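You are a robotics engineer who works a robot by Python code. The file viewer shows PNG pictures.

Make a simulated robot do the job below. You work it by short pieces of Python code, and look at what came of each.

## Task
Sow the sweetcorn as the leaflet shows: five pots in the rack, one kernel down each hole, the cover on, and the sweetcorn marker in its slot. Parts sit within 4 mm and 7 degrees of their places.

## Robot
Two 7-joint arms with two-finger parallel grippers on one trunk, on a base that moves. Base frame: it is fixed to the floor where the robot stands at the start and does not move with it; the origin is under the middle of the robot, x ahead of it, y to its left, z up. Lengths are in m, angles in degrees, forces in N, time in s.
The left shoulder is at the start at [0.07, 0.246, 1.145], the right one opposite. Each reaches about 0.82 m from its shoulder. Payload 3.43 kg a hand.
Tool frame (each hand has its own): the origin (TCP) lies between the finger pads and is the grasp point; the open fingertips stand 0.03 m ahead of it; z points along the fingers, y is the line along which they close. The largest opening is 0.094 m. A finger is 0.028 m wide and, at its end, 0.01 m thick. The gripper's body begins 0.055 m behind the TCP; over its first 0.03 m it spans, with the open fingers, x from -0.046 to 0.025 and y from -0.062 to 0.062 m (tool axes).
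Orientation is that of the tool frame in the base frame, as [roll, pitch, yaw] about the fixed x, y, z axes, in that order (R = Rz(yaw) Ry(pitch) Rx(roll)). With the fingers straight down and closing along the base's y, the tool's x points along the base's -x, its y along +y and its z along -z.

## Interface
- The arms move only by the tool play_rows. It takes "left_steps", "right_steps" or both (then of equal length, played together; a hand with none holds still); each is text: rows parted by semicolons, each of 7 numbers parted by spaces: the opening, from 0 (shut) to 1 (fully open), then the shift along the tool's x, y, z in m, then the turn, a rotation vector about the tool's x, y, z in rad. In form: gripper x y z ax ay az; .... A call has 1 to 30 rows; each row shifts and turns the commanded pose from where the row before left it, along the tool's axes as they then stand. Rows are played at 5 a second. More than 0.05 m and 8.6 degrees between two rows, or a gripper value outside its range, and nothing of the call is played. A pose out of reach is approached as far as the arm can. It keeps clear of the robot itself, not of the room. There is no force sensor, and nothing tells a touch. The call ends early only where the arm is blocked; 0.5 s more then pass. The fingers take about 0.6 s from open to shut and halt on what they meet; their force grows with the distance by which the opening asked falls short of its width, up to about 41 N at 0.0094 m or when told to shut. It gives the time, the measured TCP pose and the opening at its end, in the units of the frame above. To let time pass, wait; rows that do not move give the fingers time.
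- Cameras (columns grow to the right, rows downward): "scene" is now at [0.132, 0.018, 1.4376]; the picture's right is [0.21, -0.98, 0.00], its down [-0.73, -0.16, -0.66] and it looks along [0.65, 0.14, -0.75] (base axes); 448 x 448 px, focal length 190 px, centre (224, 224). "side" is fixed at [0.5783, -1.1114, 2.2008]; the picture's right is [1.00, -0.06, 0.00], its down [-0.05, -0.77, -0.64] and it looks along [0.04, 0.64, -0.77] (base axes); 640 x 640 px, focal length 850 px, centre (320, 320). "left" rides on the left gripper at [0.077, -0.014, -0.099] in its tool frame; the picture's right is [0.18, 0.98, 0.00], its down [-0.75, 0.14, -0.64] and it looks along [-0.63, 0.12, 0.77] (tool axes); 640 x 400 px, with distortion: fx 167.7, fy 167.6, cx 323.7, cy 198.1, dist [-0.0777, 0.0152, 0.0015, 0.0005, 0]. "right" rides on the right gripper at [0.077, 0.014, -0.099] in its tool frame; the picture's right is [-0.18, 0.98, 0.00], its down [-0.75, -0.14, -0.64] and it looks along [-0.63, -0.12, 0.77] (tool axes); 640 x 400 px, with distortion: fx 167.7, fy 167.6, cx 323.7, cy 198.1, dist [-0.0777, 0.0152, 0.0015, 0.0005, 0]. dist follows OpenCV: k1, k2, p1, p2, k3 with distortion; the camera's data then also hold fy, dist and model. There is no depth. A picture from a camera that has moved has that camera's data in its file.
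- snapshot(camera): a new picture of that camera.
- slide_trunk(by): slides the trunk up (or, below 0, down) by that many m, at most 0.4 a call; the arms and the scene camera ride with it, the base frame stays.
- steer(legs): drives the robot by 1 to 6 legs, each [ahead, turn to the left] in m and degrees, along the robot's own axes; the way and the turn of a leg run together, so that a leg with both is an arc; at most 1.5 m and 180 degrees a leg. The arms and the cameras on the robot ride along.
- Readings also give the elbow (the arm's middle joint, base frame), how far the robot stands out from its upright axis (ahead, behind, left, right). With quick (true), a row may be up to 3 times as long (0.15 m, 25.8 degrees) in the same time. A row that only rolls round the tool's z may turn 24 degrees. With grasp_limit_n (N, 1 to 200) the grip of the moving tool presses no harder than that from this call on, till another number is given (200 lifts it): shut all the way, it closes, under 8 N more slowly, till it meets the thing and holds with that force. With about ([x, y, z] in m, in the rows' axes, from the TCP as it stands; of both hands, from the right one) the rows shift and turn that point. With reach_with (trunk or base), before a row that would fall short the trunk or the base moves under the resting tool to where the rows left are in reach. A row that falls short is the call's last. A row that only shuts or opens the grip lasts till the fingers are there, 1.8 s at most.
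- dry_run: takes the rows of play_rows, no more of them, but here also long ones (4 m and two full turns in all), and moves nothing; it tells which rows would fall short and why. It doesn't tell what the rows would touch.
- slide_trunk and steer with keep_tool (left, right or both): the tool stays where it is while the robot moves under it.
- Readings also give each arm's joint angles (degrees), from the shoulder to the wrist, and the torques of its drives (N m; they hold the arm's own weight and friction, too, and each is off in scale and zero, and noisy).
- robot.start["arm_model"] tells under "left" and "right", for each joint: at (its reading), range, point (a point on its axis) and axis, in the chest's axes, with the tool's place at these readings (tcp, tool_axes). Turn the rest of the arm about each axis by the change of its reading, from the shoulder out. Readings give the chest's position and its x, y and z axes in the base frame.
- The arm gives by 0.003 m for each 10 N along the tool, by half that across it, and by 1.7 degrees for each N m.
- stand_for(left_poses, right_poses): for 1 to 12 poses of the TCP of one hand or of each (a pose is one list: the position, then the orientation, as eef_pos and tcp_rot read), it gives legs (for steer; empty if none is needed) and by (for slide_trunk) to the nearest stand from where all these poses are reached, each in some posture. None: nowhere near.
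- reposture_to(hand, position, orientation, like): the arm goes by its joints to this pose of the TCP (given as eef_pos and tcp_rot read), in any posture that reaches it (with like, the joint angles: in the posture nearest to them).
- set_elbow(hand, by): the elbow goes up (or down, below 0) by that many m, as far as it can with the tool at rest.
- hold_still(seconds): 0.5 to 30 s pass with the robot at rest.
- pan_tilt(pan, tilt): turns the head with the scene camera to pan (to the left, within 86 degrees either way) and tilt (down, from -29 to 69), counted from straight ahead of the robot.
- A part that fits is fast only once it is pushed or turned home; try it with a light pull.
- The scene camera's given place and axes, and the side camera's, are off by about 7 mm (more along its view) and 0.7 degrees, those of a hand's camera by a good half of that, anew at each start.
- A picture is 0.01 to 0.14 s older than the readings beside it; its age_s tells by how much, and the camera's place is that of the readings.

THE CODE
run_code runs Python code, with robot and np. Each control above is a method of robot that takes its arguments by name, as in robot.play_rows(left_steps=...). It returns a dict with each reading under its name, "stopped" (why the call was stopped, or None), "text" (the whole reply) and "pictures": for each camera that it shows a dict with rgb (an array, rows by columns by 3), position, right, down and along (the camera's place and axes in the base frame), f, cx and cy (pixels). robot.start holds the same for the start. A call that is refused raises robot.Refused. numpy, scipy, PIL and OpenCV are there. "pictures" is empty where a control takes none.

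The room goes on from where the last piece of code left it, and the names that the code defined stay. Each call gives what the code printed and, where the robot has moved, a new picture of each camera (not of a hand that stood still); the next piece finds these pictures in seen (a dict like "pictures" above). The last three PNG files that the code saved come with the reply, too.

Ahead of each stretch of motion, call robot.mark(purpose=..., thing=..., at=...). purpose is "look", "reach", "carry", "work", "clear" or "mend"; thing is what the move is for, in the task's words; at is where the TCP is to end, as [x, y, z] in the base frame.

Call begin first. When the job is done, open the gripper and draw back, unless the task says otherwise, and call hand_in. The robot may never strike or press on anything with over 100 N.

Request:
begin()

```text
The code runs in /workdir/runs/start0.
time_s: 0.0
left_eef_pos: [0.503, 0.3044, 1.1729]
left_tcp_rot: [-179.9, 0.0, 180.0]
left_opening: 0.0942
left_joint angles: [162.8, 27.5, 16.7, 89.1, -0.8, -98.3, 44.5]
left_joint torques: [13.6, -4.76, 3.75, -7.01, 0.01, -0.03, 0.02]
left_elbow: [0.1709, 0.3711, 1.3859]
right_eef_pos: [0.3556, -0.0522, 1.1375]
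right_tcp_rot: [-179.9, 0.0, 179.9]
right_opening: 0.0937
right_joint angles: [142.8, 29.8, 70.4, 114.2, 104.4, 99.3, -137.2]
right_joint torques: [14.86, 0.84, 4.51, -3.34, 0.06, -0.02, 0.03]
right_elbow: [0.2378, -0.367, 1.3506]
trunk travel left (down, up): [-0.725, 0.115]
robot x, y, heading: [0.0, 0.0005, -0.3]
stands out: [0.562, 0.272, 0.444, 0.434]
chest position: [0.0004, -0.0005, 1.1449]
chest axes: [[1.0, 0.0, -0.0001], [0.0, 1.0, -0.0001], [0.0001, 0.0001, 1.0]]
head pan, tilt: [12.4, 48.5]
at 0 s; pictures: scene, right, left, side
```

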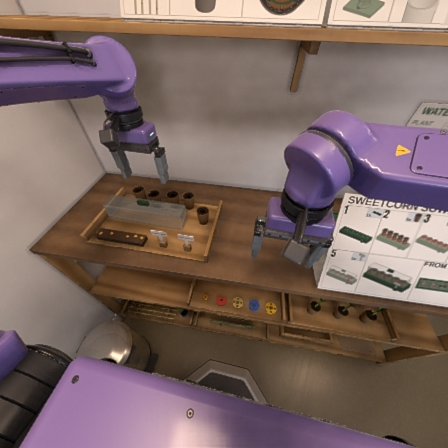

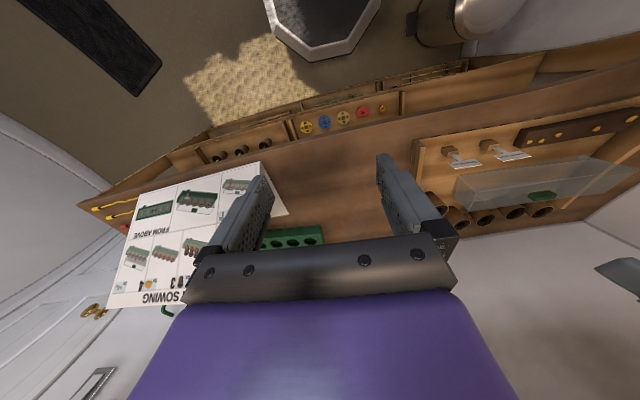

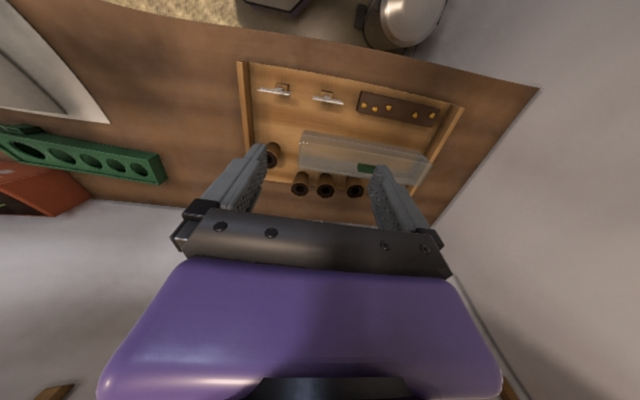

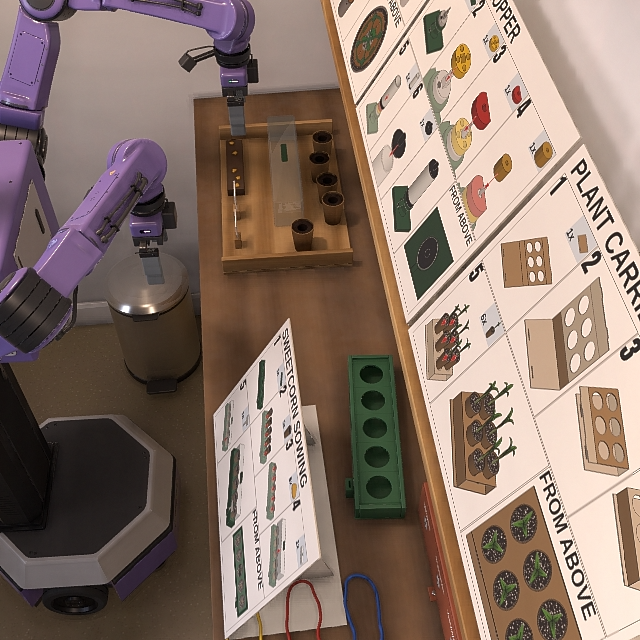

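```python
from PIL import Image
import cv2, json
print(robot.start.keys())
for k,v in robot.start['pictures'].items():
    print(k,{a:(b if a!='rgb' else b.shape) for a,b in v.items()})
print(robot.start['arm_model'])
def crop(p,box,s,name):
    im=Image.fromarray(p['rgb'] if isinstance(p,dict) else p).crop(box)
    im=im.resize((int(im.width*s),int(im.height*s)),Image.BICUBIC); im.save(name); return im
P=robot.start['pictures']
crop(P['scene'],(300,180,448,320),7,'a.png')
crop(P['right'],(90,140,340,330),5,'b.png')
crop(P['side'],(190,300,430,640),4,'c.png')
```

```text
dict_keys(['stopped', 'text', 'time_s', 'left_eef_pos', 'left_tcp_rot', 'left_opening', 'left_joint angles', 'left_joint torques', 'left_elbow', 'right_eef_pos', 'right_tcp_rot', 'right_opening', 'right_joint angles', 'right_joint torques', 'right_elbow', 'trunk travel left (down, up)', 'robot x, y, heading', 'stands out', 'chest position', 'chest axes', 'head pan, tilt', 'pictures', 'arm_model'])
scene {'position': array([0.132 , 0.018 , 1.4376]), 'right': array([ 0.2141, -0.9768,  0.    ]), 'down': array([-0.7315, -0.1604, -0.6627]), 'along': array([ 0.6474,  0.1419, -0.7489]), 'f': 189.9, 'cx': 224.0, 'cy': 224.0, 'age_s': 0.102, 'rgb': (448, 448, 3)}
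right {'position': array([ 0.278 , -0.0371,  1.2366]), 'right': array([ 1.853e-01,  9.827e-01, -5.000e-04]), 'down': array([ 0.7528, -0.1417,  0.6429]), 'along': array([ 0.6317, -0.1195, -0.766 ]), 'f': 167.7, 'cx': 323.7, 'cy': 198.1, 'fy': 167.6, 'dist': array([-0.0777,  0.0152,  0.0015,  0.0005,  0.    ]), 'model': 'radial', 'age_s': 0.128, 'rgb': (400, 640, 3)}
left {'position': array([0.4251, 0.2898, 1.2721]), 'right': array([-1.842e-01,  9.829e-01,  9.000e-04]), 'down': array([0.7529, 0.1405, 0.643 ]), 'along': array([ 0.6319,  0.119 , -0.7658]), 'f': 167.7, 'cx': 323.7, 'cy': 198.1, 'fy': 167.6, 'dist': array([-0.0777,  0.0152,  0.0015,  0.0005,  0.    ]), 'model': 'radial', 'age_s': 0.099, 'rgb': (400, 640, 3)}
side {'position': array([ 0.5783, -1.1114,  2.2008]), 'right': array([ 0.9982, -0.0599,  0.    ]), 'down': array([-0.0461, -0.7688, -0.6378]), 'along': array([ 0.0382,  0.6366, -0.7702]), 'f': 849.6, 'cx': 320.0, 'cy': 320.0, 'age_s': 0.109, 'rgb': (640, 640, 3)}
{'left': {'at': [162.82, 27.51, 16.66, 89.07, -0.83, -98.27, 44.46], 'range': [[-66.0, 170.0], [-23.0, 147.0], [-147.0, 147.0], [2.0, 144.0], [-164.0, 164.0], [-164.0, 164.0], [-172.0, 172.0]], 'point': [[0.0699, 0.177, 0.0001], [0.0699, 0.2462, 0.0001], [0.0926, 0.2863, 0.0737], [0.174, 0.3724, 0.2408], [0.2839, 0.3598, 0.2508], [0.5019, 0.3037, 0.2183], [0.5019, 0.3037, 0.1633]], 'axis': [[0.0, -1.0, -0.0001], [-0.9554, 0.0, 0.2953], [-0.2619, -0.4618, -0.8474], [0.1432, 0.8498, -0.5073], [-0.9585, 0.2467, 0.1427], [-0.6065, -0.6182, 0.5], [0.0002, -0.0005, 1.0]], 'slides': [False, False, False, False, False, False, False], 'tcp': [0.5019, 0.3038, 0.0283], 'tool_axes': [[-1.0, 0.0001, 0.0002], [0.0001, 1.0, 0.0005], [-0.0002, 0.0005, -1.0]]}, 'right': {'at': [142.77, 29.79, 70.43, 114.21, 104.36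, 99.33, -137.2], 'range': [[-66.0, 170.0], [-23.0, 147.0], [-147.0, 147.0], [2.0, 144.0], [-164.0, 164.0], [-164.0, 164.0], [-172.0, 172.0]], 'point': [[0.0699, -0.1771, 0.0001], [0.0699, -0.2464, 0.0001], [0.1155, -0.2895, 0.0601], [0.2382, -0.3659, 0.2052], [0.2897, -0.2678, 0.2122], [0.3548, -0.0518, 0.1831], [0.3549, -0.0518, 0.1281]], 'axis': [[0.0, -1.0, -0.0001], [0.7963, 0.0, -0.6049], [0.525, -0.4968, 0.6911], [-0.6497, 0.2906, 0.7025], [0.2862, 0.9495, -0.1282], [-0.5871, 0.6362, -0.5006], [0.001, 0.0003, -1.0]], 'slides': [False, False, False, False, False, False, False], 'tcp': [0.355, -0.0518, -0.0069], 'tool_axes': [[-1.0, 0.0012, -0.001], [0.0012, 1.0, 0.0003], [0.001, 0.0003, -1.0]]}}
at 0 s; pictures: a.png, b.png, c.png
```

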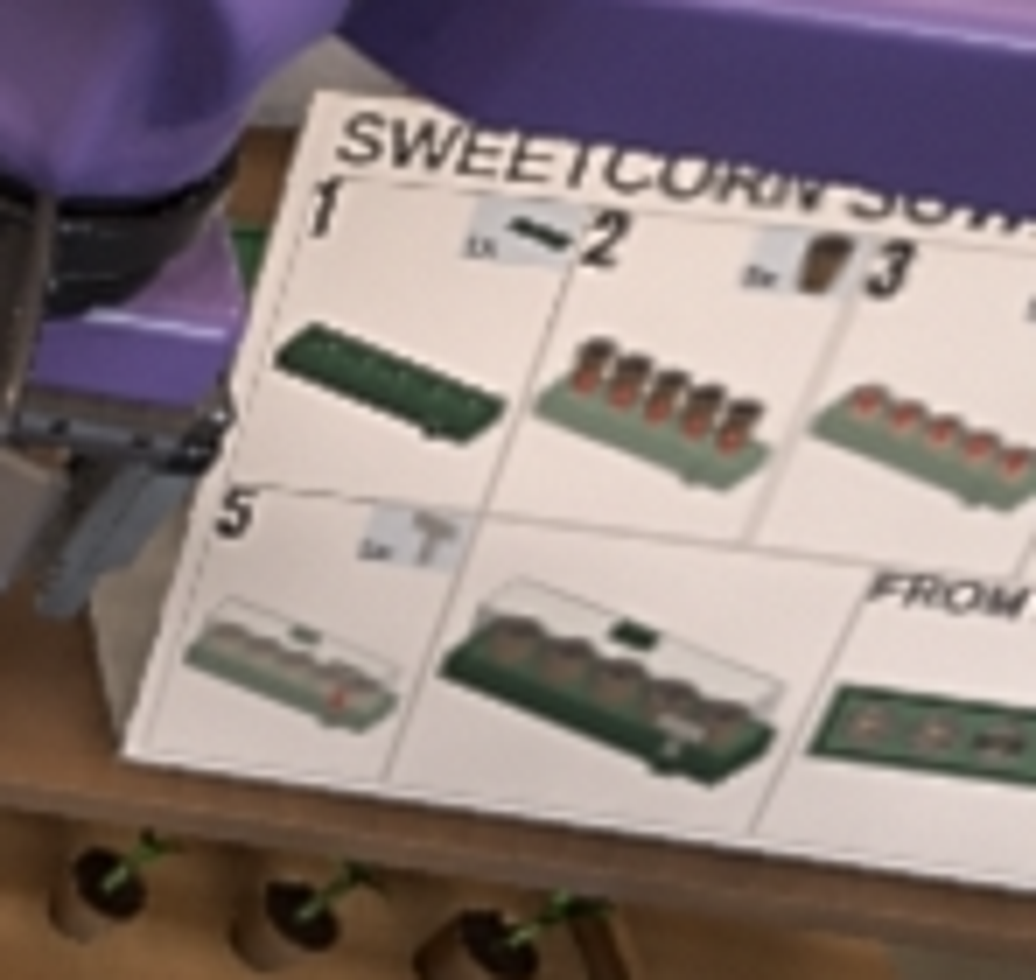

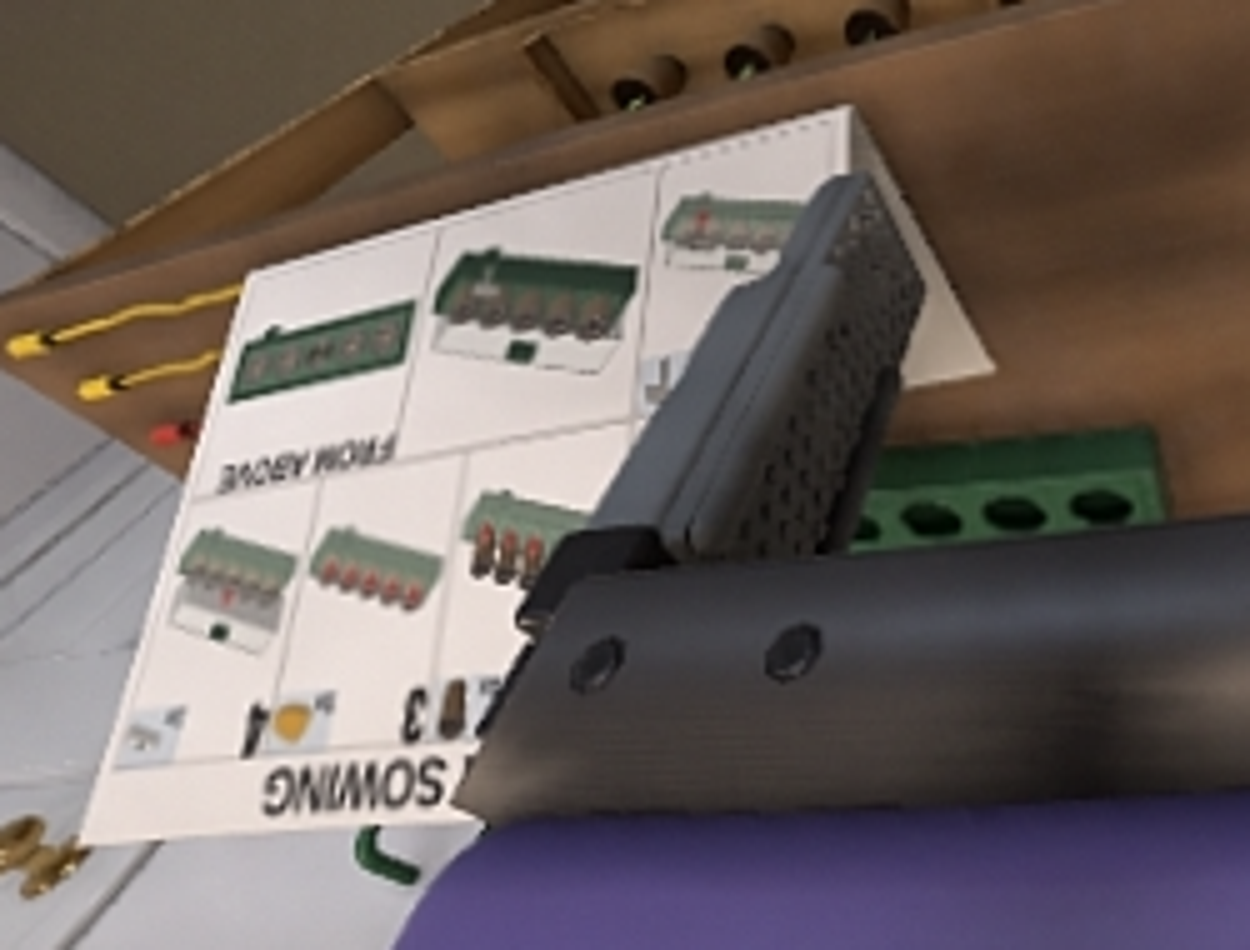

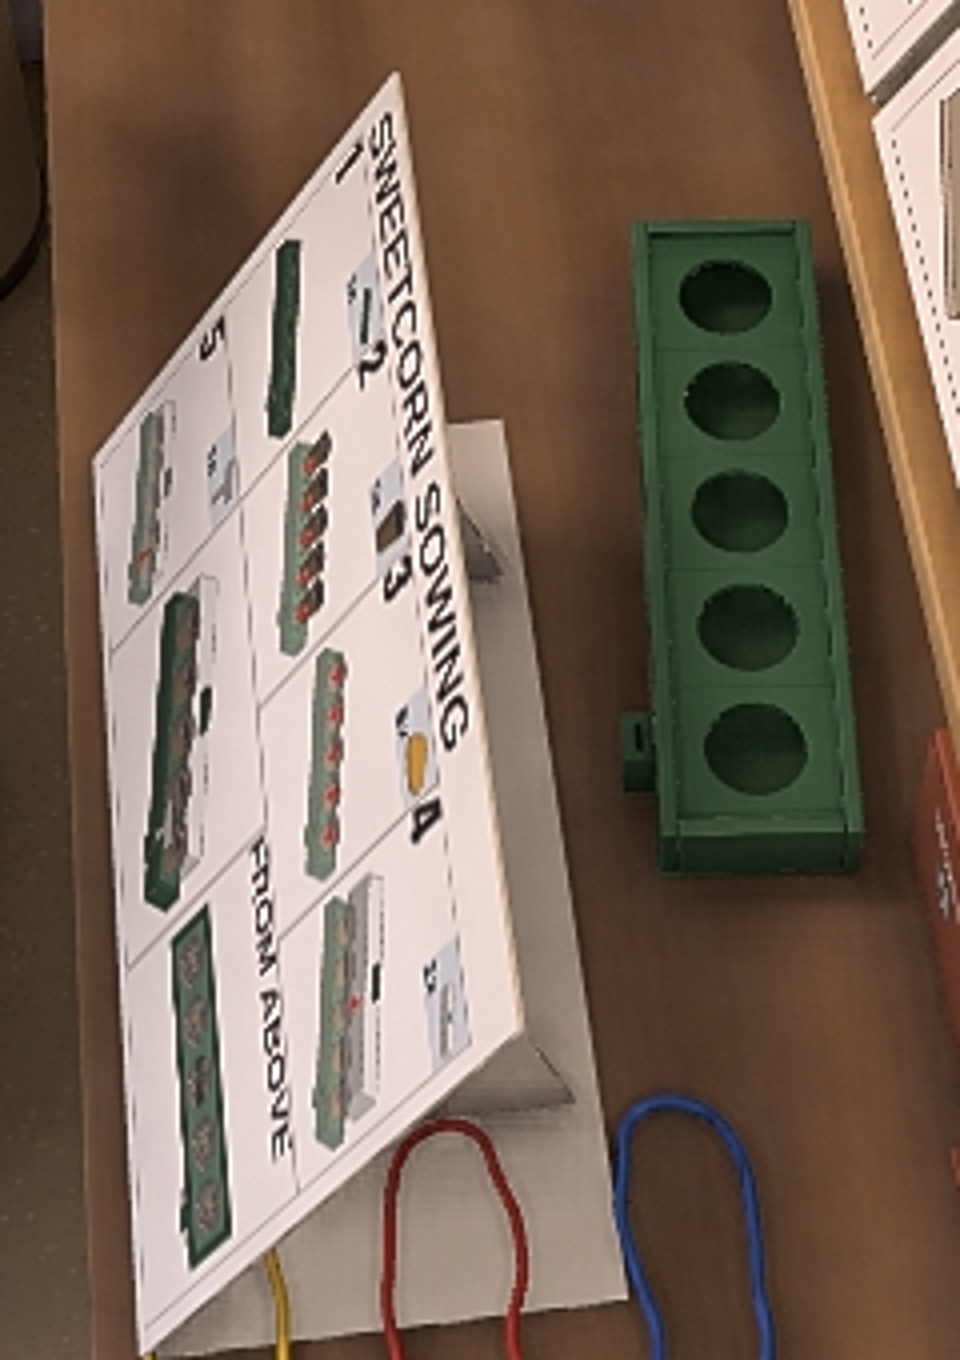

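```python
crop(P['side'],(200,100,370,290),6,'a.png')
crop(P['left'],(225,45,475,215),5,'b.png')
crop(P['scene'],(70,170,240,280),7,'c.png')
```

```text
at 0 s; pictures: a.png, b.png, c.png
```

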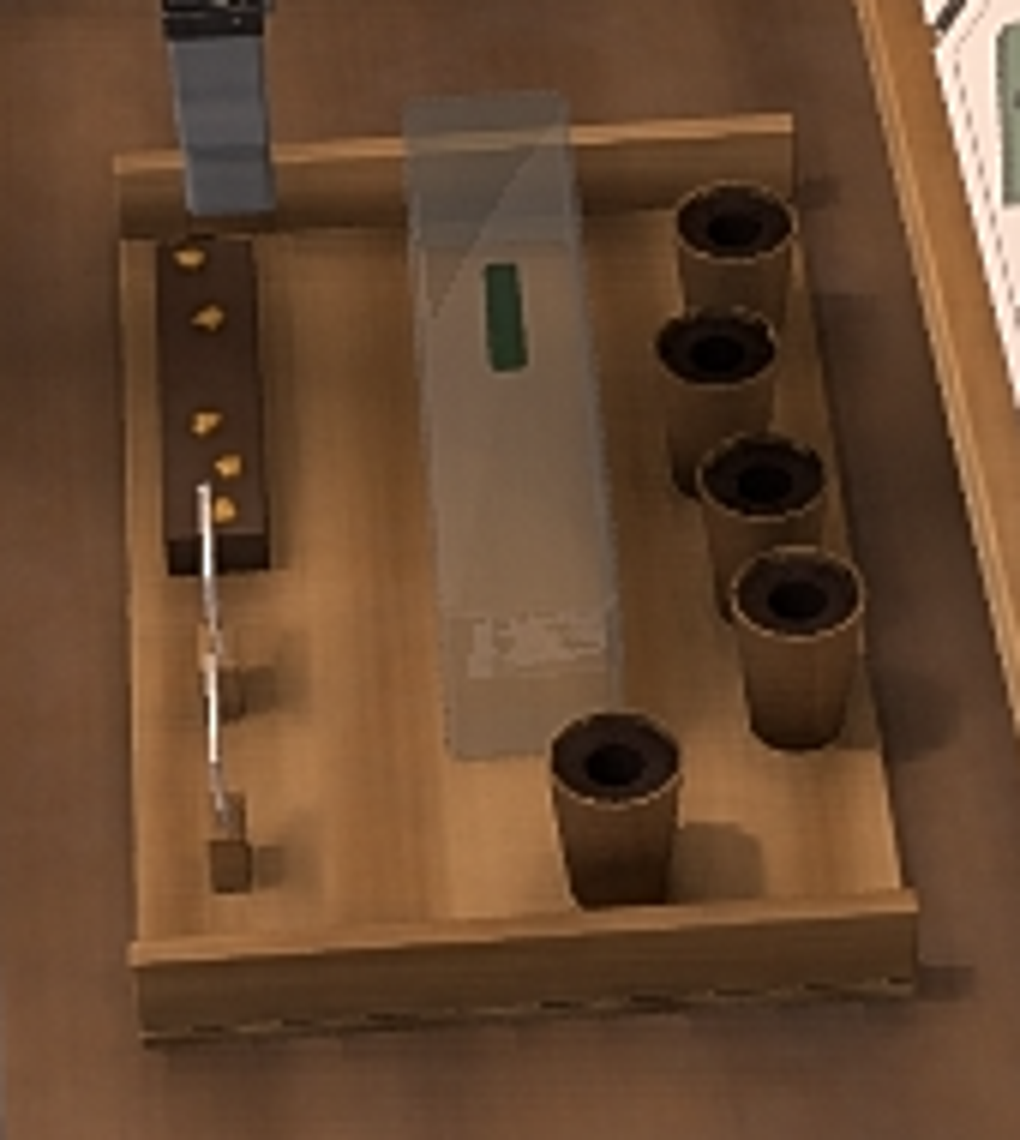

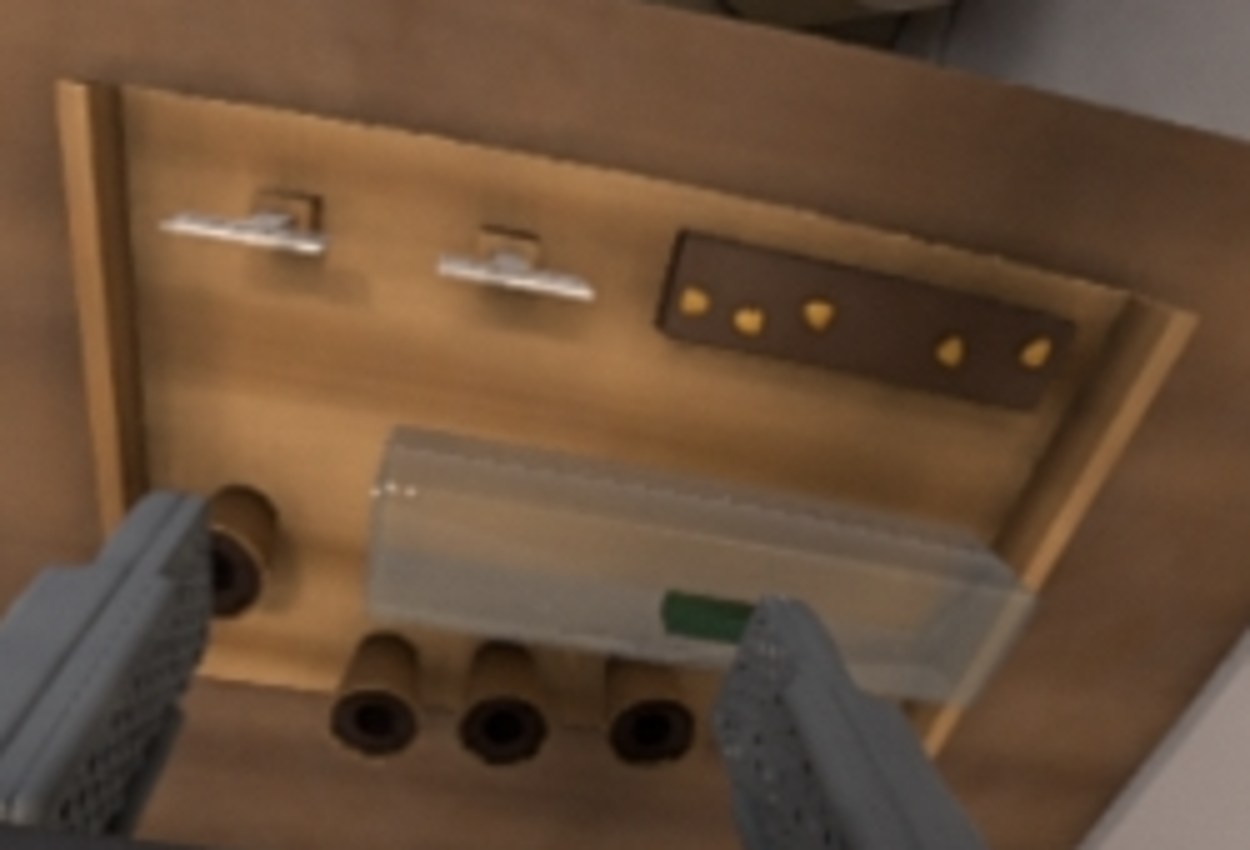

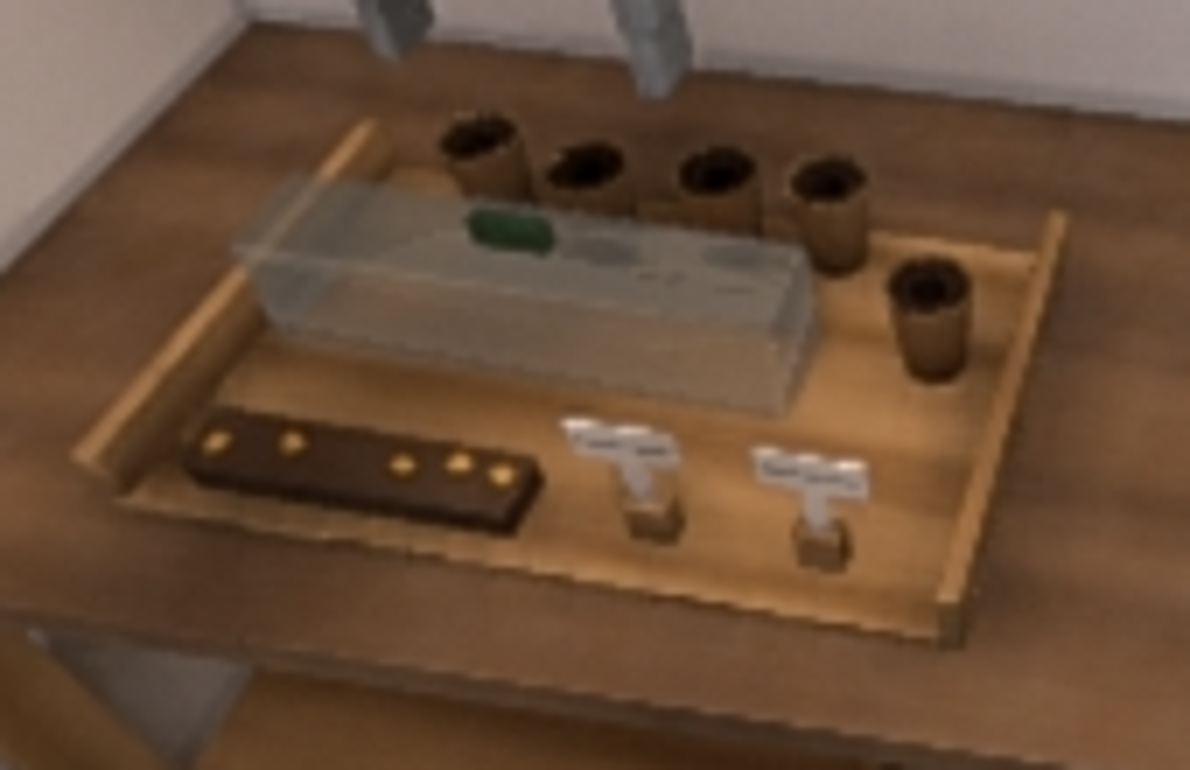

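```python
from scipy.spatial.transform import Rotation as Rot
from scipy.optimize import least_squares
np.set_printoptions(precision=4,suppress=True,linewidth=150)
def Kof(p): return np.array([[p['f'],0,p['cx']],[0,p.get('fy',p['f']),p['cy']],[0,0,1.]])
def ray(p,u,v):
    if 'dist' in p:
        x,y=cv2.undistortPointsIter(np.array([[[u,v]]],float),Kof(p),np.array(p['dist'],float),None,None,(3,100,1e-9))[0,0]
    else: x,y=(u-p['cx'])/p['f'],(v-p['cy'])/p['f']
    d=np.array(p['along'])+x*np.array(p['right'])+y*np.array(p['down'])
    return np.array(p['position']),d/np.linalg.norm(d)
def proj(p,X):
    X=np.atleast_2d(np.array(X,float))-p['position']
    c=np.c_[X@p['right'],X@p['down'],X@p['along']]
    x=c[:,0]/c[:,2];y=c[:,1]/c[:,2]
    if 'dist' in p:
        k1,k2,p1,p2,k3=p['dist'];r2=x*x+y*y;f=1+k1*r2+k2*r2*r2+k3*r2**3
        x,y=x*f+2*p1*x*y+p2*(r2+2*x*x),y*f+p1*(r2+2*y*y)+2*p2*x*y
    return np.c_[p['cx']+p['f']*x,p['cy']+p.get('fy',p['f'])*y]
def onz(p,u,v,z):
    o,d=ray(p,u,v);return o+d*(z-o[2])/d[2]
def tri(obs):
    A=np.zeros((3,3));b=np.zeros(3)
    for p,u,v in obs:
        o,d=ray(p,u,v);M=np.eye(3)-np.outer(d,d);A+=M;b+=M@o
    X=np.linalg.solve(A,b)
    return X,[round(float(np.linalg.norm(np.cross(X-ray(p,u,v)[0],ray(p,u,v)[1]))),4) for p,u,v in obs]
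S=lambda x,y:(P['side'],200+x/6,100+y/6)
L=lambda x,y:(P['left'],225+x/5,45+y/5)
C=lambda x,y:(P['scene'],70+x/7,170+y/7)
print('pots')
print(tri([S(616,755),C(930,283)]))
print(tri([S(797,592),C(828,178),L(374,720)]))
print(tri([S(761,475),C(717,170),L(503,728)]))
print(tri([S(716,346),C(587,162),L(652,730)]))
print(tri([S(735,220),C(479,135)]))
print('kernels')
for a in [[S(224,510),C(502,474),L(694,300)],[S(229,466),C(459,462),L(748,320)],[S(205,421),C(402,464),L(818,314)],[S(208,317),C(292,441),L(950,352)],[S(188,257),C(215,440),L(1037,352)]]: print(tri(a))
print('handle',tri([S(505,310),C(511,222)]))
print('tray corners',tri([S(135,945),C(948,598),L(62,82)]),tri([S(115,158),C(75,460),L(1197,318)]))
print('tray floor',tri([S(122,238),C(120,497),L(1130,292)]))
print('markers',tri([S(213,720),C(812,458),L(245,236)]),tri([S(206,550),C(622,431),L(517,278)]))
R_=lambda x,y:(P['right'],90+x/5,140+y/5)
S2=lambda x,y:(P['side'],190+x/4,300+y/4)
print('rack holes',tri([S2(725,297),R_(1101,507),(P['left'],138,169)]),tri([S2(732,401),R_(1015,513),(P['left'],115,165)]),tri([S2(740,511),R_(932,519),(P['left'],91,161)]))
print('leaflet',tri([S2(395,72),(P['scene'],300+315/7,180+92/7)]),tri([S2(95,460),(P['scene'],300+125/7,180+755/7),R_(850,105)]),tri([S2(520,1035),R_(82,843)]),tri([S2(142,1355),R_(247,272)]))
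```

```text
pots
(array([0.6209, 0.2068, 0.9279]), [0.0019, 0.0019])
(array([0.6877, 0.2823, 0.9336]), [0.003, 0.0065, 0.005])
(array([0.6794, 0.3472, 0.9345]), [0.0028, 0.0068, 0.0047])
(array([0.6671, 0.4224, 0.9352]), [0.0031, 0.0078, 0.0051])
(array([0.6819, 0.5073, 0.9296]), [0.004, 0.004])
kernels
(array([0.4761, 0.3888, 0.8919]), [0.0028, 0.0073, 0.0049])
(array([0.4783, 0.4137, 0.8923]), [0.0026, 0.0077, 0.0053])
(array([0.4697, 0.4411, 0.8927]), [0.0031, 0.0076, 0.0049])
(array([0.471 , 0.5047, 0.8924]), [0.0032, 0.0082, 0.0056])
(array([0.4626, 0.5437, 0.892 ]), [0.0034, 0.0089, 0.0059])
handle (array([0.5896, 0.4277, 0.9546]), [0.0046, 0.0046])
tray corners (array([0.4455, 0.1434, 0.9074]), [0.003, 0.005, 0.0036]) (array([0.4332, 0.6027, 0.896 ]), [0.0025, 0.0078, 0.0059])
tray floor (array([0.4325, 0.59  , 0.8669]), [0.0038, 0.0108, 0.0072])
markers (array([0.4781, 0.2162, 0.9472]), [0.0039, 0.0052, 0.002]) (array([0.4751, 0.3098, 0.9448]), [0.0046, 0.0063, 0.0021])
rack holes (array([ 0.7297, -0.1718,  0.8984]), [0.0025, 0.0049, 0.0055]) (array([ 0.7269, -0.2313,  0.8984]), [0.0025, 0.0045, 0.0056]) (array([ 0.725 , -0.2906,  0.8976]), [0.0022, 0.0043, 0.0053])
leaflet (array([ 0.5809, -0.2085,  1.1181]), [0.0006, 0.0006]) (array([ 0.4341, -0.2224,  0.863 ]), [0.0023, 0.0065, 0.0063]) (array([ 0.6088, -0.6348,  1.1275]), [0.0022, 0.0022]) (array([ 0.4602, -0.6433,  0.8697]), [0.0007, 0.0007])
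at 0 s; pictures: none, as the robot has not moved
```

```python
crop(P['scene'],(0,0,448,448),3,'a.png')
crop(P['side'],(0,0,640,640),2,'b.png')
crop(P['side'],(90,0,330,300),4,'c.png')
```

```text
at 0 s; pictures: a.png, b.png, c.png
```

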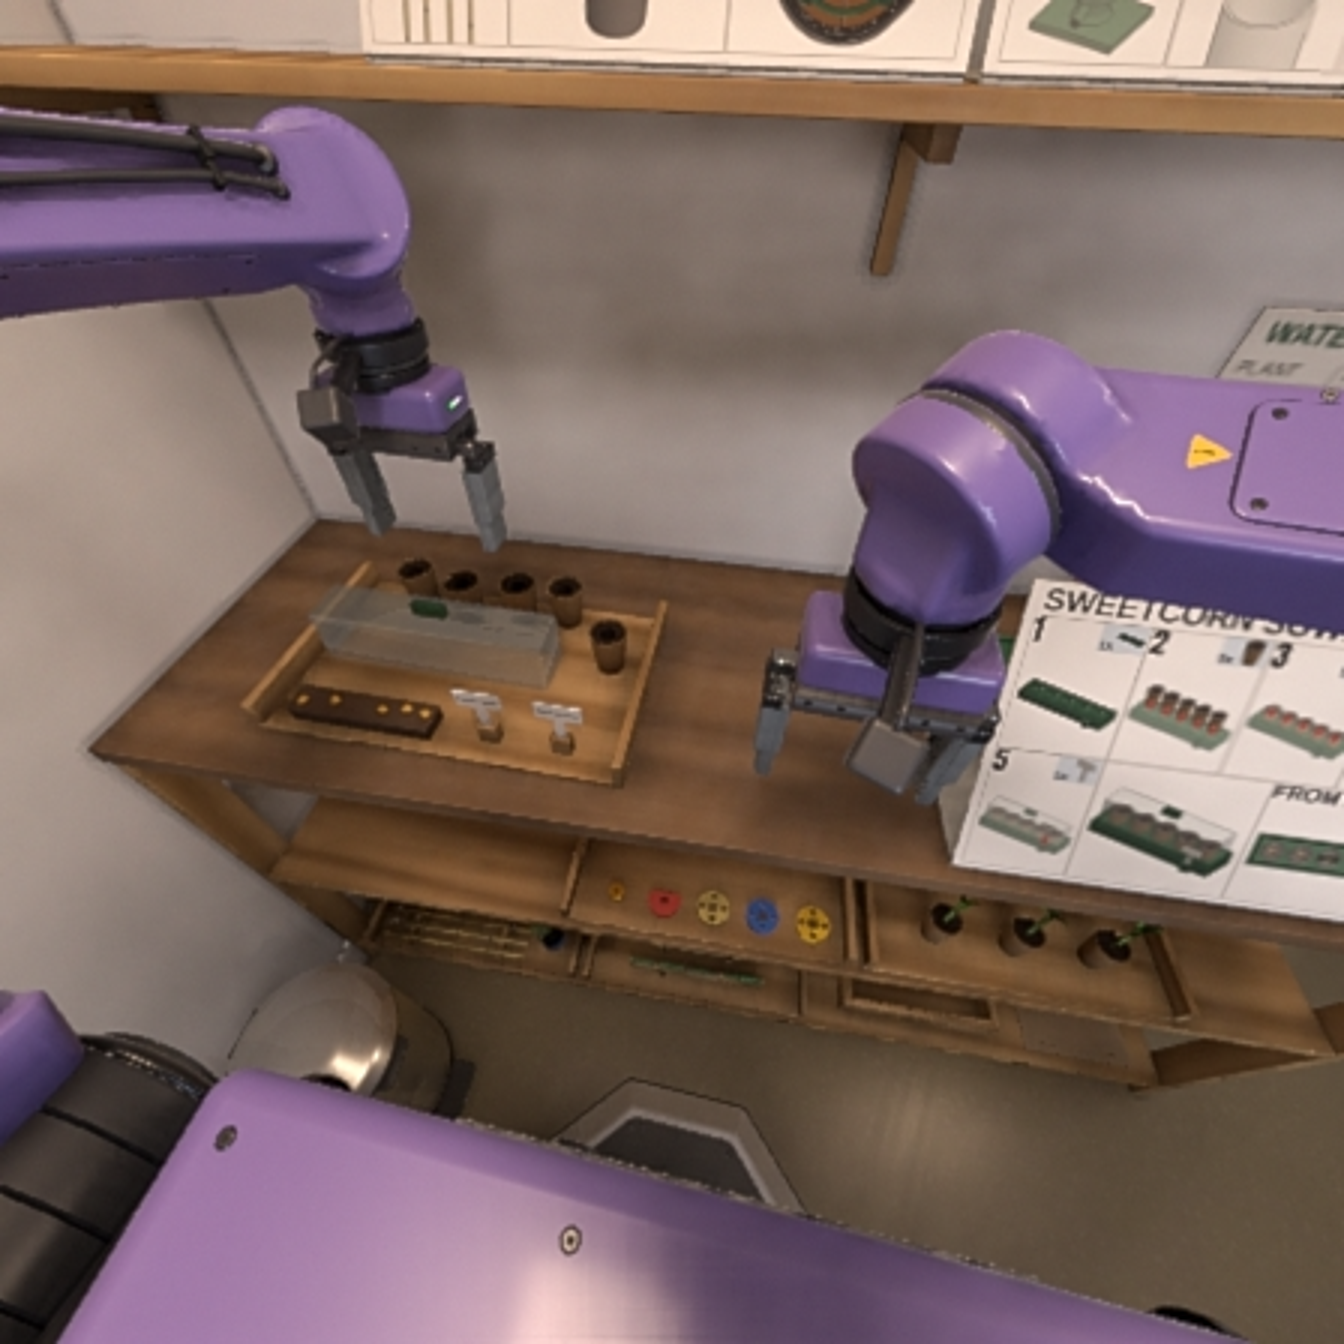

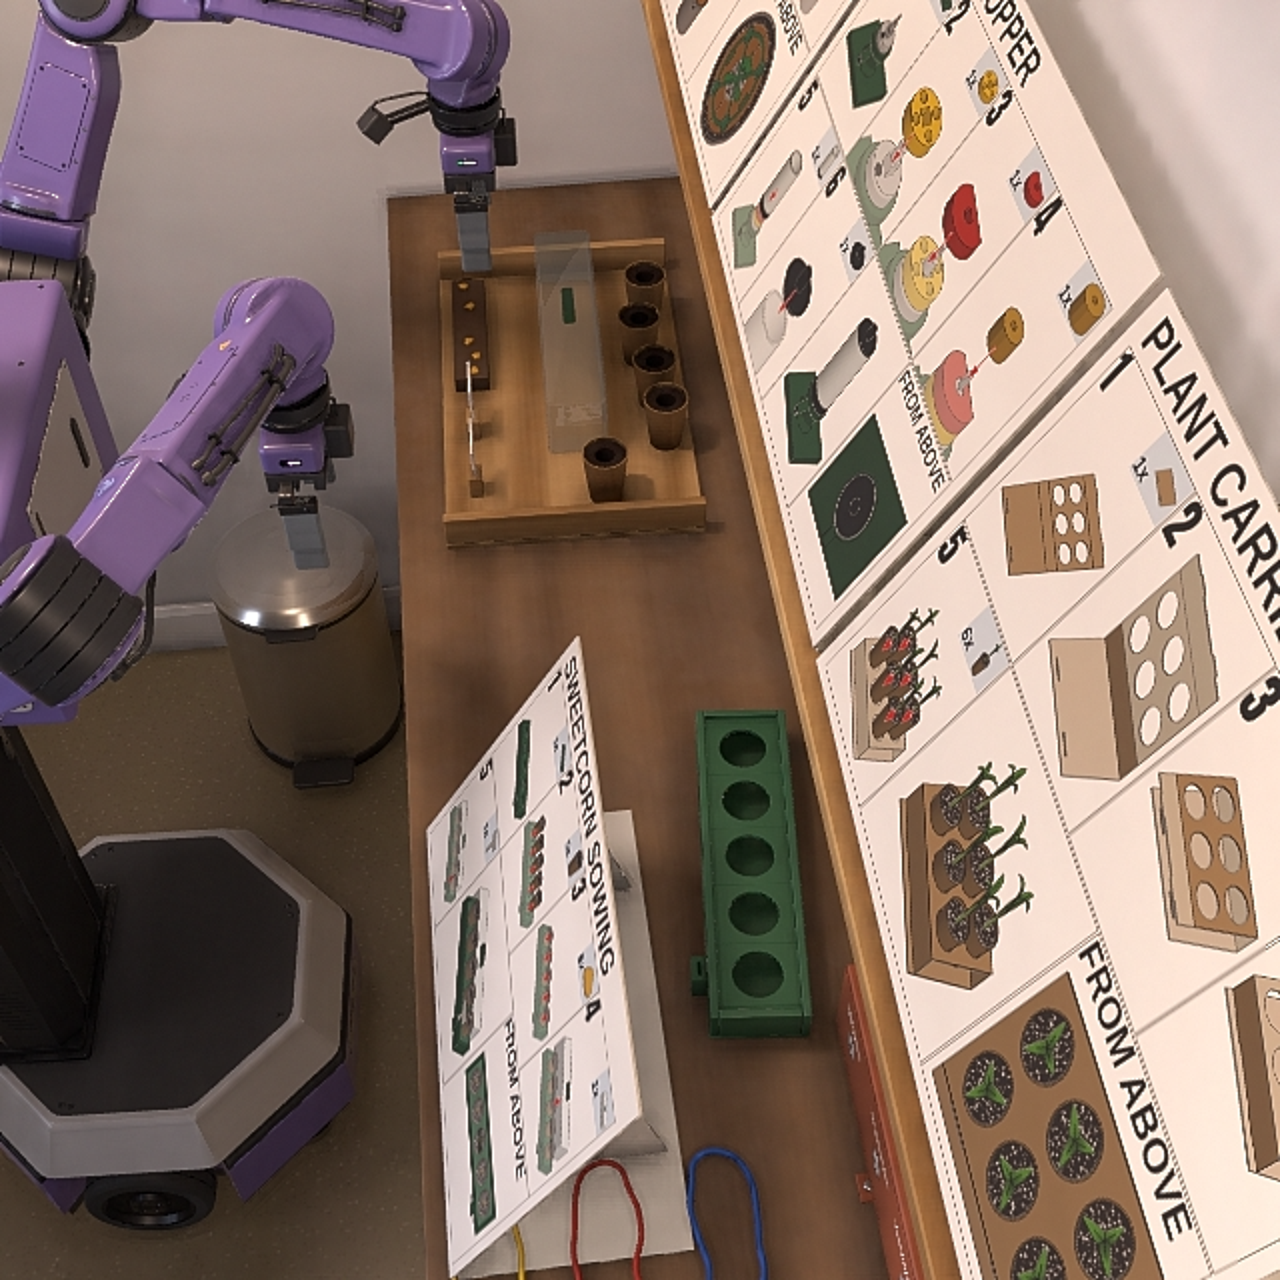

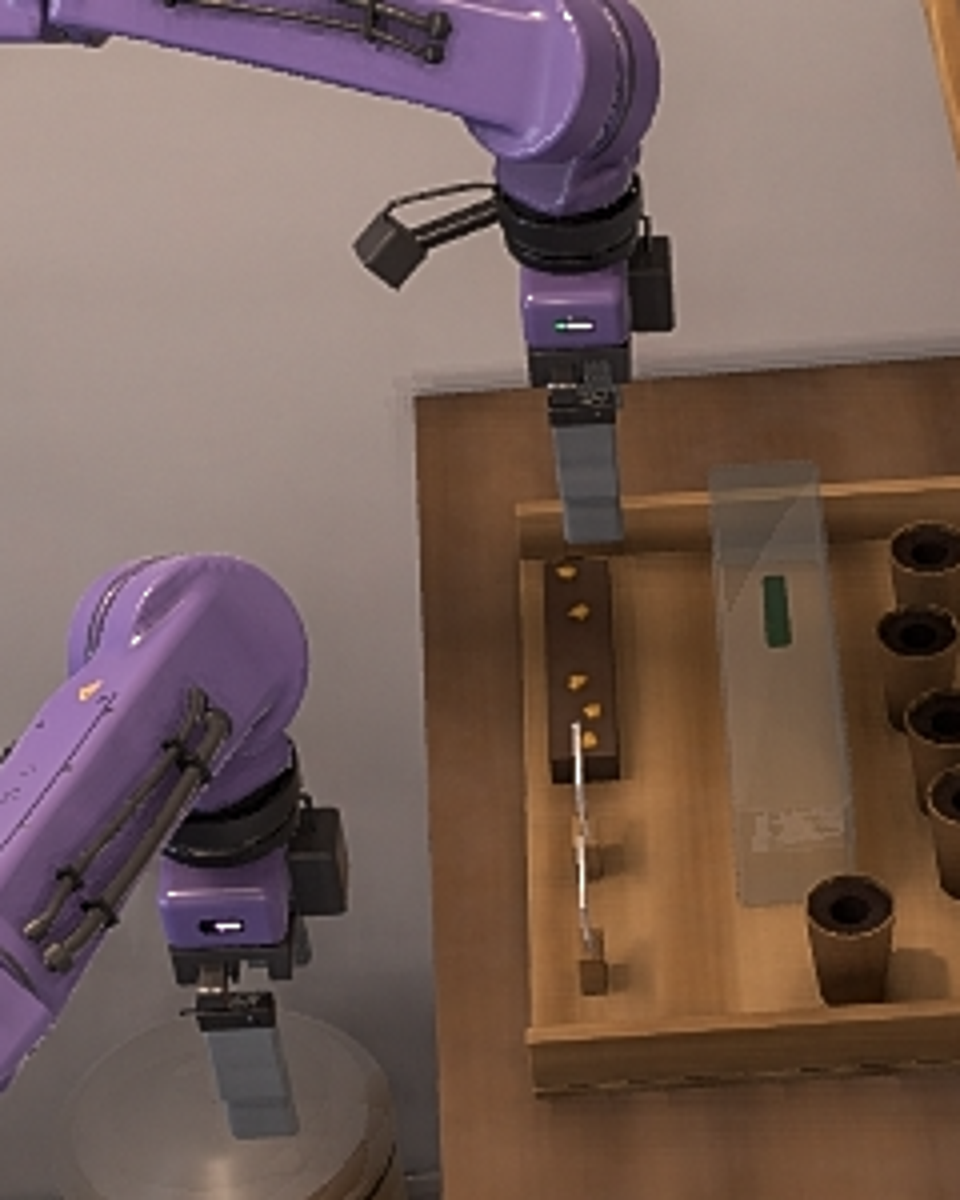

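```python
sd=P['side'];sc=P['scene']
def line2(pa,a1,a2,pb,b1,b2):
    o1,d1=ray(pa,*a1);_,d2=ray(pa,*a2);n1=np.cross(d1,d2)
    o2,e1=ray(pb,*b1);_,e2=ray(pb,*b2);n2=np.cross(e1,e2)
    out=[]
    for y in(-0.4,0,0.4):
        out.append(np.linalg.solve(np.array([n1,n2,[0,1,0]]),[n1@o1,n2@o2,y]))
    return np.array(out)
print('shelf lower edge',line2(sd,(321,0),(470,640),sc,(0,87/3),(448,137/3)))
print('table front',line2(sd,(194,99),(214,640),sc,(30,250),(448,927/3)))
print('table corner',tri([(sd,194,99),(sc,30,250),(P['left'],540,88)]))
print('table back left',tri([(sc,318/3,519/3),(P['left'],432,228)]), onz(sc,318/3,519/3,0.86), onz(sc,830/3,575/3,0.86))
print('base front',tri([(sd,246/2,829/2),(sc,555/3,1138/3)]),tri([(sd,351/2,915/2),(sc,632/3,1078/3)]),tri([(sd,338/2,1048/2),(sc,745/3,1107/3)]))
print('wheel',onz(sd,75,600,0.085))
print('bin',tri([(sd,148,283),(sc,312/3,1035/3)]),onz(sd,162,388,0.03))
print('lower shelf edge',[onz(sc,u/3,v/3,z) for u,v,z in [(270,880,0.55),(1340,1055,0.55),(360,950,0.25),(1140,1090,0.25),(1140,1090,0)]])
print(tri([(sc,810/3,925/3),(P['right'],307,127)]),tri([(sc,617/3,890/3),(P['right'],382,108)]))
print('red box',onz(sd,425,483,0.95),onz(sd,425,483,1.0))
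print('cam body', tri([(sd,187,61),(sc,325/3,412/3)]))
```

```text
shelf lower edge [[ 0.7089 -0.4     1.3904]
 [ 0.6826  0.      1.3968]
 [ 0.6564  0.4     1.4031]]
table front [[ 0.4284 -0.4     0.8766]
 [ 0.4053  0.      0.8699]
 [ 0.3821  0.4     0.8631]]
table corner (array([0.3598, 0.784 , 0.8505]), [0.0036, 0.0095, 0.0061])
table back left (array([0.7831, 0.7382, 0.9142]), [0.0042, 0.0042]) [0.8511 0.8192 0.86  ] [ 0.8869 -0.0743  0.86  ]
base front (array([0.1266, 0.2085, 0.2436]), [0.0112, 0.0112]) (array([0.2502, 0.1202, 0.1412]), [0.0003, 0.0003]) (array([ 0.2484, -0.09  ,  0.1639]), [0.0018, 0.0018])
wheel [ 0.0067 -0.2471  0.085 ]
bin (array([0.1688, 0.6543, 0.2892]), [0.0106, 0.0106]) [0.1788 0.4381 0.03  ]
lower shelf edge [array([0.3374, 0.7101, 0.55  ]), array([ 0.4342, -0.8078,  0.55  ]), array([0.3238, 0.681 , 0.25  ]), array([ 0.4075, -0.7303,  0.25  ]), array([ 0.4655, -0.8878,  0.    ])]
(array([ 0.5278, -0.1657,  0.3337]), [0.008, 0.008]) (array([0.4871, 0.1961, 0.4046]), [0.0029, 0.0029])
red box [ 0.7923 -0.4364  0.95  ] [ 0.7838 -0.4634  1.    ]
cam body (array([0.4133, 0.2851, 1.289 ]), [0.0013, 0.0013])
at 0 s; pictures: none, as the robot has not moved
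```

```python
def Rdown(psi,tilt=0):
    # fingers down; psi = azimuth (deg) of the tool x axis (camera side); tilt about tool y (+ = fingers point away from the camera side)
    x=np.array([np.cos(np.radians(psi)),np.sin(np.radians(psi)),0]);z=np.array([0,0,-1.]);y=np.cross(z,x)
    return np.c_[x,y,z]@Rot.from_rotvec([0,-np.radians(tilt),0]).as_matrix()
def rpy(R): return Rot.from_matrix(R).as_euler('xyz',degrees=True)
def Rof(e): return Rot.from_euler('xyz',e,degrees=True).as_matrix()
poses=[[0.72,-0.41,0.95],[0.73,-0.17,0.95],[0.68,0.507,0.945],[0.463,0.544,0.92],[0.675,-0.41,0.99],[0.62,0.2,0.945]]
for h in('left','right'):
  for psi in (90,-90):
    try:
        r=robot.stand_for(**{h+'_poses':[p+list(map(float,rpy(Rdown(psi)))) for p in poses]});print(h,psi,r['text'])
    except Exception as e: print(h,psi,e)
r=robot.dry_run(left_steps='1 0 0.1 0.1 0 0 0; 1 0 0.1 0.1 0 0 1.0');print(r)
```

```text
left 90 legs: None
by: None
left -90 legs: None
by: None
right 90 legs: None
by: None
right -90 legs: None
by: None
{'stopped': None, 'text': 'every row is in reach', 'every row is in reach': '', 'pictures': {}}
at 0 s; pictures: scene, side
```

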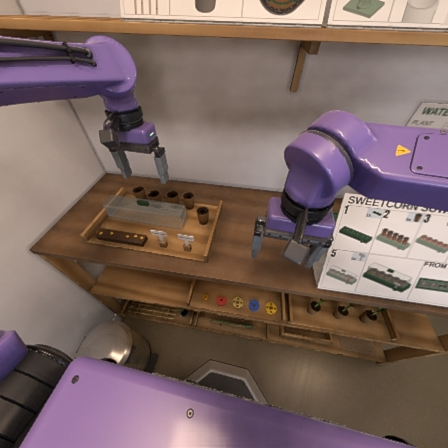

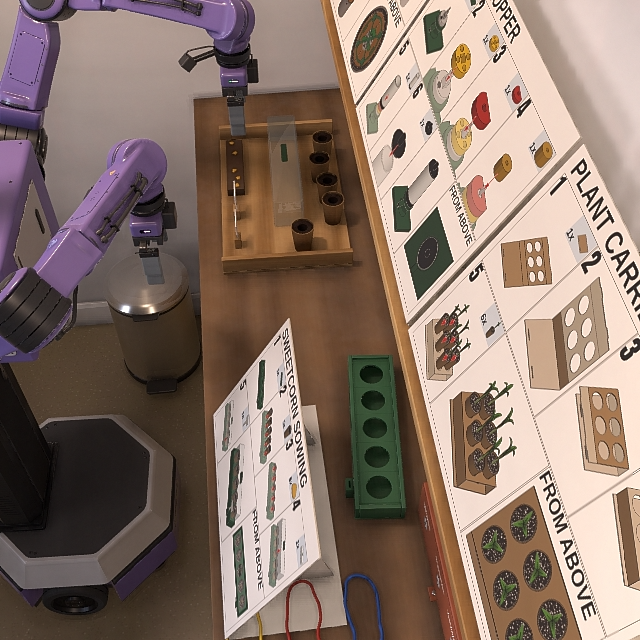

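```python
AM=robot.start['arm_model']
def rotm(a,t):
    a=a/np.linalg.norm(a);K=np.array([[0,-a[2],a[1]],[a[2],0,-a[0]],[-a[1],a[0],0]]);return np.eye(3)+np.sin(t)*K+(1-np.cos(t))*K@K
def fk(h,q):
    m=AM[h];R=np.eye(3);t=np.zeros(3);pts=[];ax=[]
    for i in range(7):
        p=np.array(m['point'][i]);a=np.array(m['axis'][i])
        pts.append(R@p+t);ax.append(R@a)
        Ri=rotm(a,np.radians(q[i]-m['at'][i]))
        t=R@(p-Ri@p)+t;R=R@Ri
    return R@np.array(m['tcp'])+t,R@np.array(m['tool_axes']).T,np.array(pts),np.array(ax)
def Rz(d): return rotm(np.array([0,0,1.]),np.radians(d))
def fkw(h,q,st):
    p,R,pts,ax=fk(h,q);B=Rz(st[2]);c=np.array([st[0],st[1],st[3]])
    return B@p+c,B@R,pts@B.T+c,ax@B.T
def ik(h,q0,st,p,R,it=60):
    q=np.array(q0,float);rg=np.array(AM[h]['range'])
    for k in range(it):
        a,A,pts,ax=fkw(h,q,st)
        e=np.r_[p-a,0.3*Rot.from_matrix(R@A.T).as_rotvec()]
        if np.linalg.norm(e)<2e-4:break
        J=np.r_[np.cross(ax,a-pts).T,0.3*ax.T]
        dq=J.T@np.linalg.solve(J@J.T+1e-4*np.eye(6),e)
        dq=np.degrees(dq);dq*=min(1,15/np.abs(dq).max())
        q=np.clip(q+dq,rg[:,0]+2,rg[:,1]-2)
    return q,np.linalg.norm(e)
for q in ([0,0,0,2,0,0,0],[90,0,0,90,0,0,0],[0,90,0,90,0,0,0]):
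    print(q,fk('left',q)[0],fk('left',q)[2][[1,3,5]])
for ps in ([[0.72,-0.41,0.95],[0.73,-0.17,0.95],[0.675,-0.41,0.99]],[[0.68,0.507,0.945],[0.463,0.544,0.92],[0.62,0.2,0.945]],[[0.72,-0.41,0.95],[0.62,0.2,0.945]],[[0.72,-0.41,0.95]]):
  for h in('left','right'):
    r=robot.stand_for(**{h+'_poses':[p+list(map(float,rpy(Rdown(90)))) for p in ps]});print(h,ps,r['text'])
```

```text
[0, 0, 0, 2, 0, 0, 0] [ 0.0518  0.2463 -0.8146] [[ 0.0699  0.2462  0.0001]
 [ 0.0403  0.2463 -0.2894]
 [ 0.0583  0.2463 -0.6247]]
[90, 0, 0, 90, 0, 0, 0] [ 0.3892  0.2463 -0.5539] [[ 0.0699  0.2462  0.0001]
 [ 0.3594  0.2462 -0.0295]
 [ 0.3891  0.2463 -0.3639]]
[0, 90, 0, 90, 0, 0, 0] [-0.4842  0.5654  0.0002] [[ 0.0699  0.2462  0.0001]
 [ 0.0403  0.5357  0.0002]
 [-0.2942  0.5654  0.0002]]
left [[0.72, -0.41, 0.95], [0.73, -0.17, 0.95], [0.675, -0.41, 0.99]] legs: [[0.0, -78.7], [0.3824, 0.0], [0.0, 48.7]]
by: 0.0
right [[0.72, -0.41, 0.95], [0.73, -0.17, 0.95], [0.675, -0.41, 0.99]] legs: [[0.0, -45.0], [0.1061, 0.0], [0.0, 75.0]]
by: 0.0
left [[0.68, 0.507, 0.945], [0.463, 0.544, 0.92], [0.62, 0.2, 0.945]] legs: [[0.0, 45.0], [0.1061, 0.0], [0.0, -60.0]]
by: 0.0
right [[0.68, 0.507, 0.945], [0.463, 0.544, 0.92], [0.62, 0.2, 0.945]] legs: [[0.0, 45.0], [0.1061, 0.0], [0.0, 45.0]]
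by: 0.0
left [[0.72, -0.41, 0.95], [0.62, 0.2, 0.945]] legs: [[0.0, -63.4], [0.1677, 0.0], [0.0, 3.4]]
by: 0.0
right [[0.72, -0.41, 0.95], [0.62, 0.2, 0.945]] legs: [[0.0, -45.0], [0.1061, 0.0], [0.0, 105.0]]
by: 0.0
left [[0.72, -0.41, 0.95]] legs: [[0.0, -71.6], [0.2372, 0.0], [0.0, 11.6]]
by: 0.0
right [[0.72, -0.41, 0.95]] legs: [[0.0, -45.0], [0.1061, 0.0], [0.0, 75.0]]
by: 0.0
at 0 s; pictures: scene, side
```

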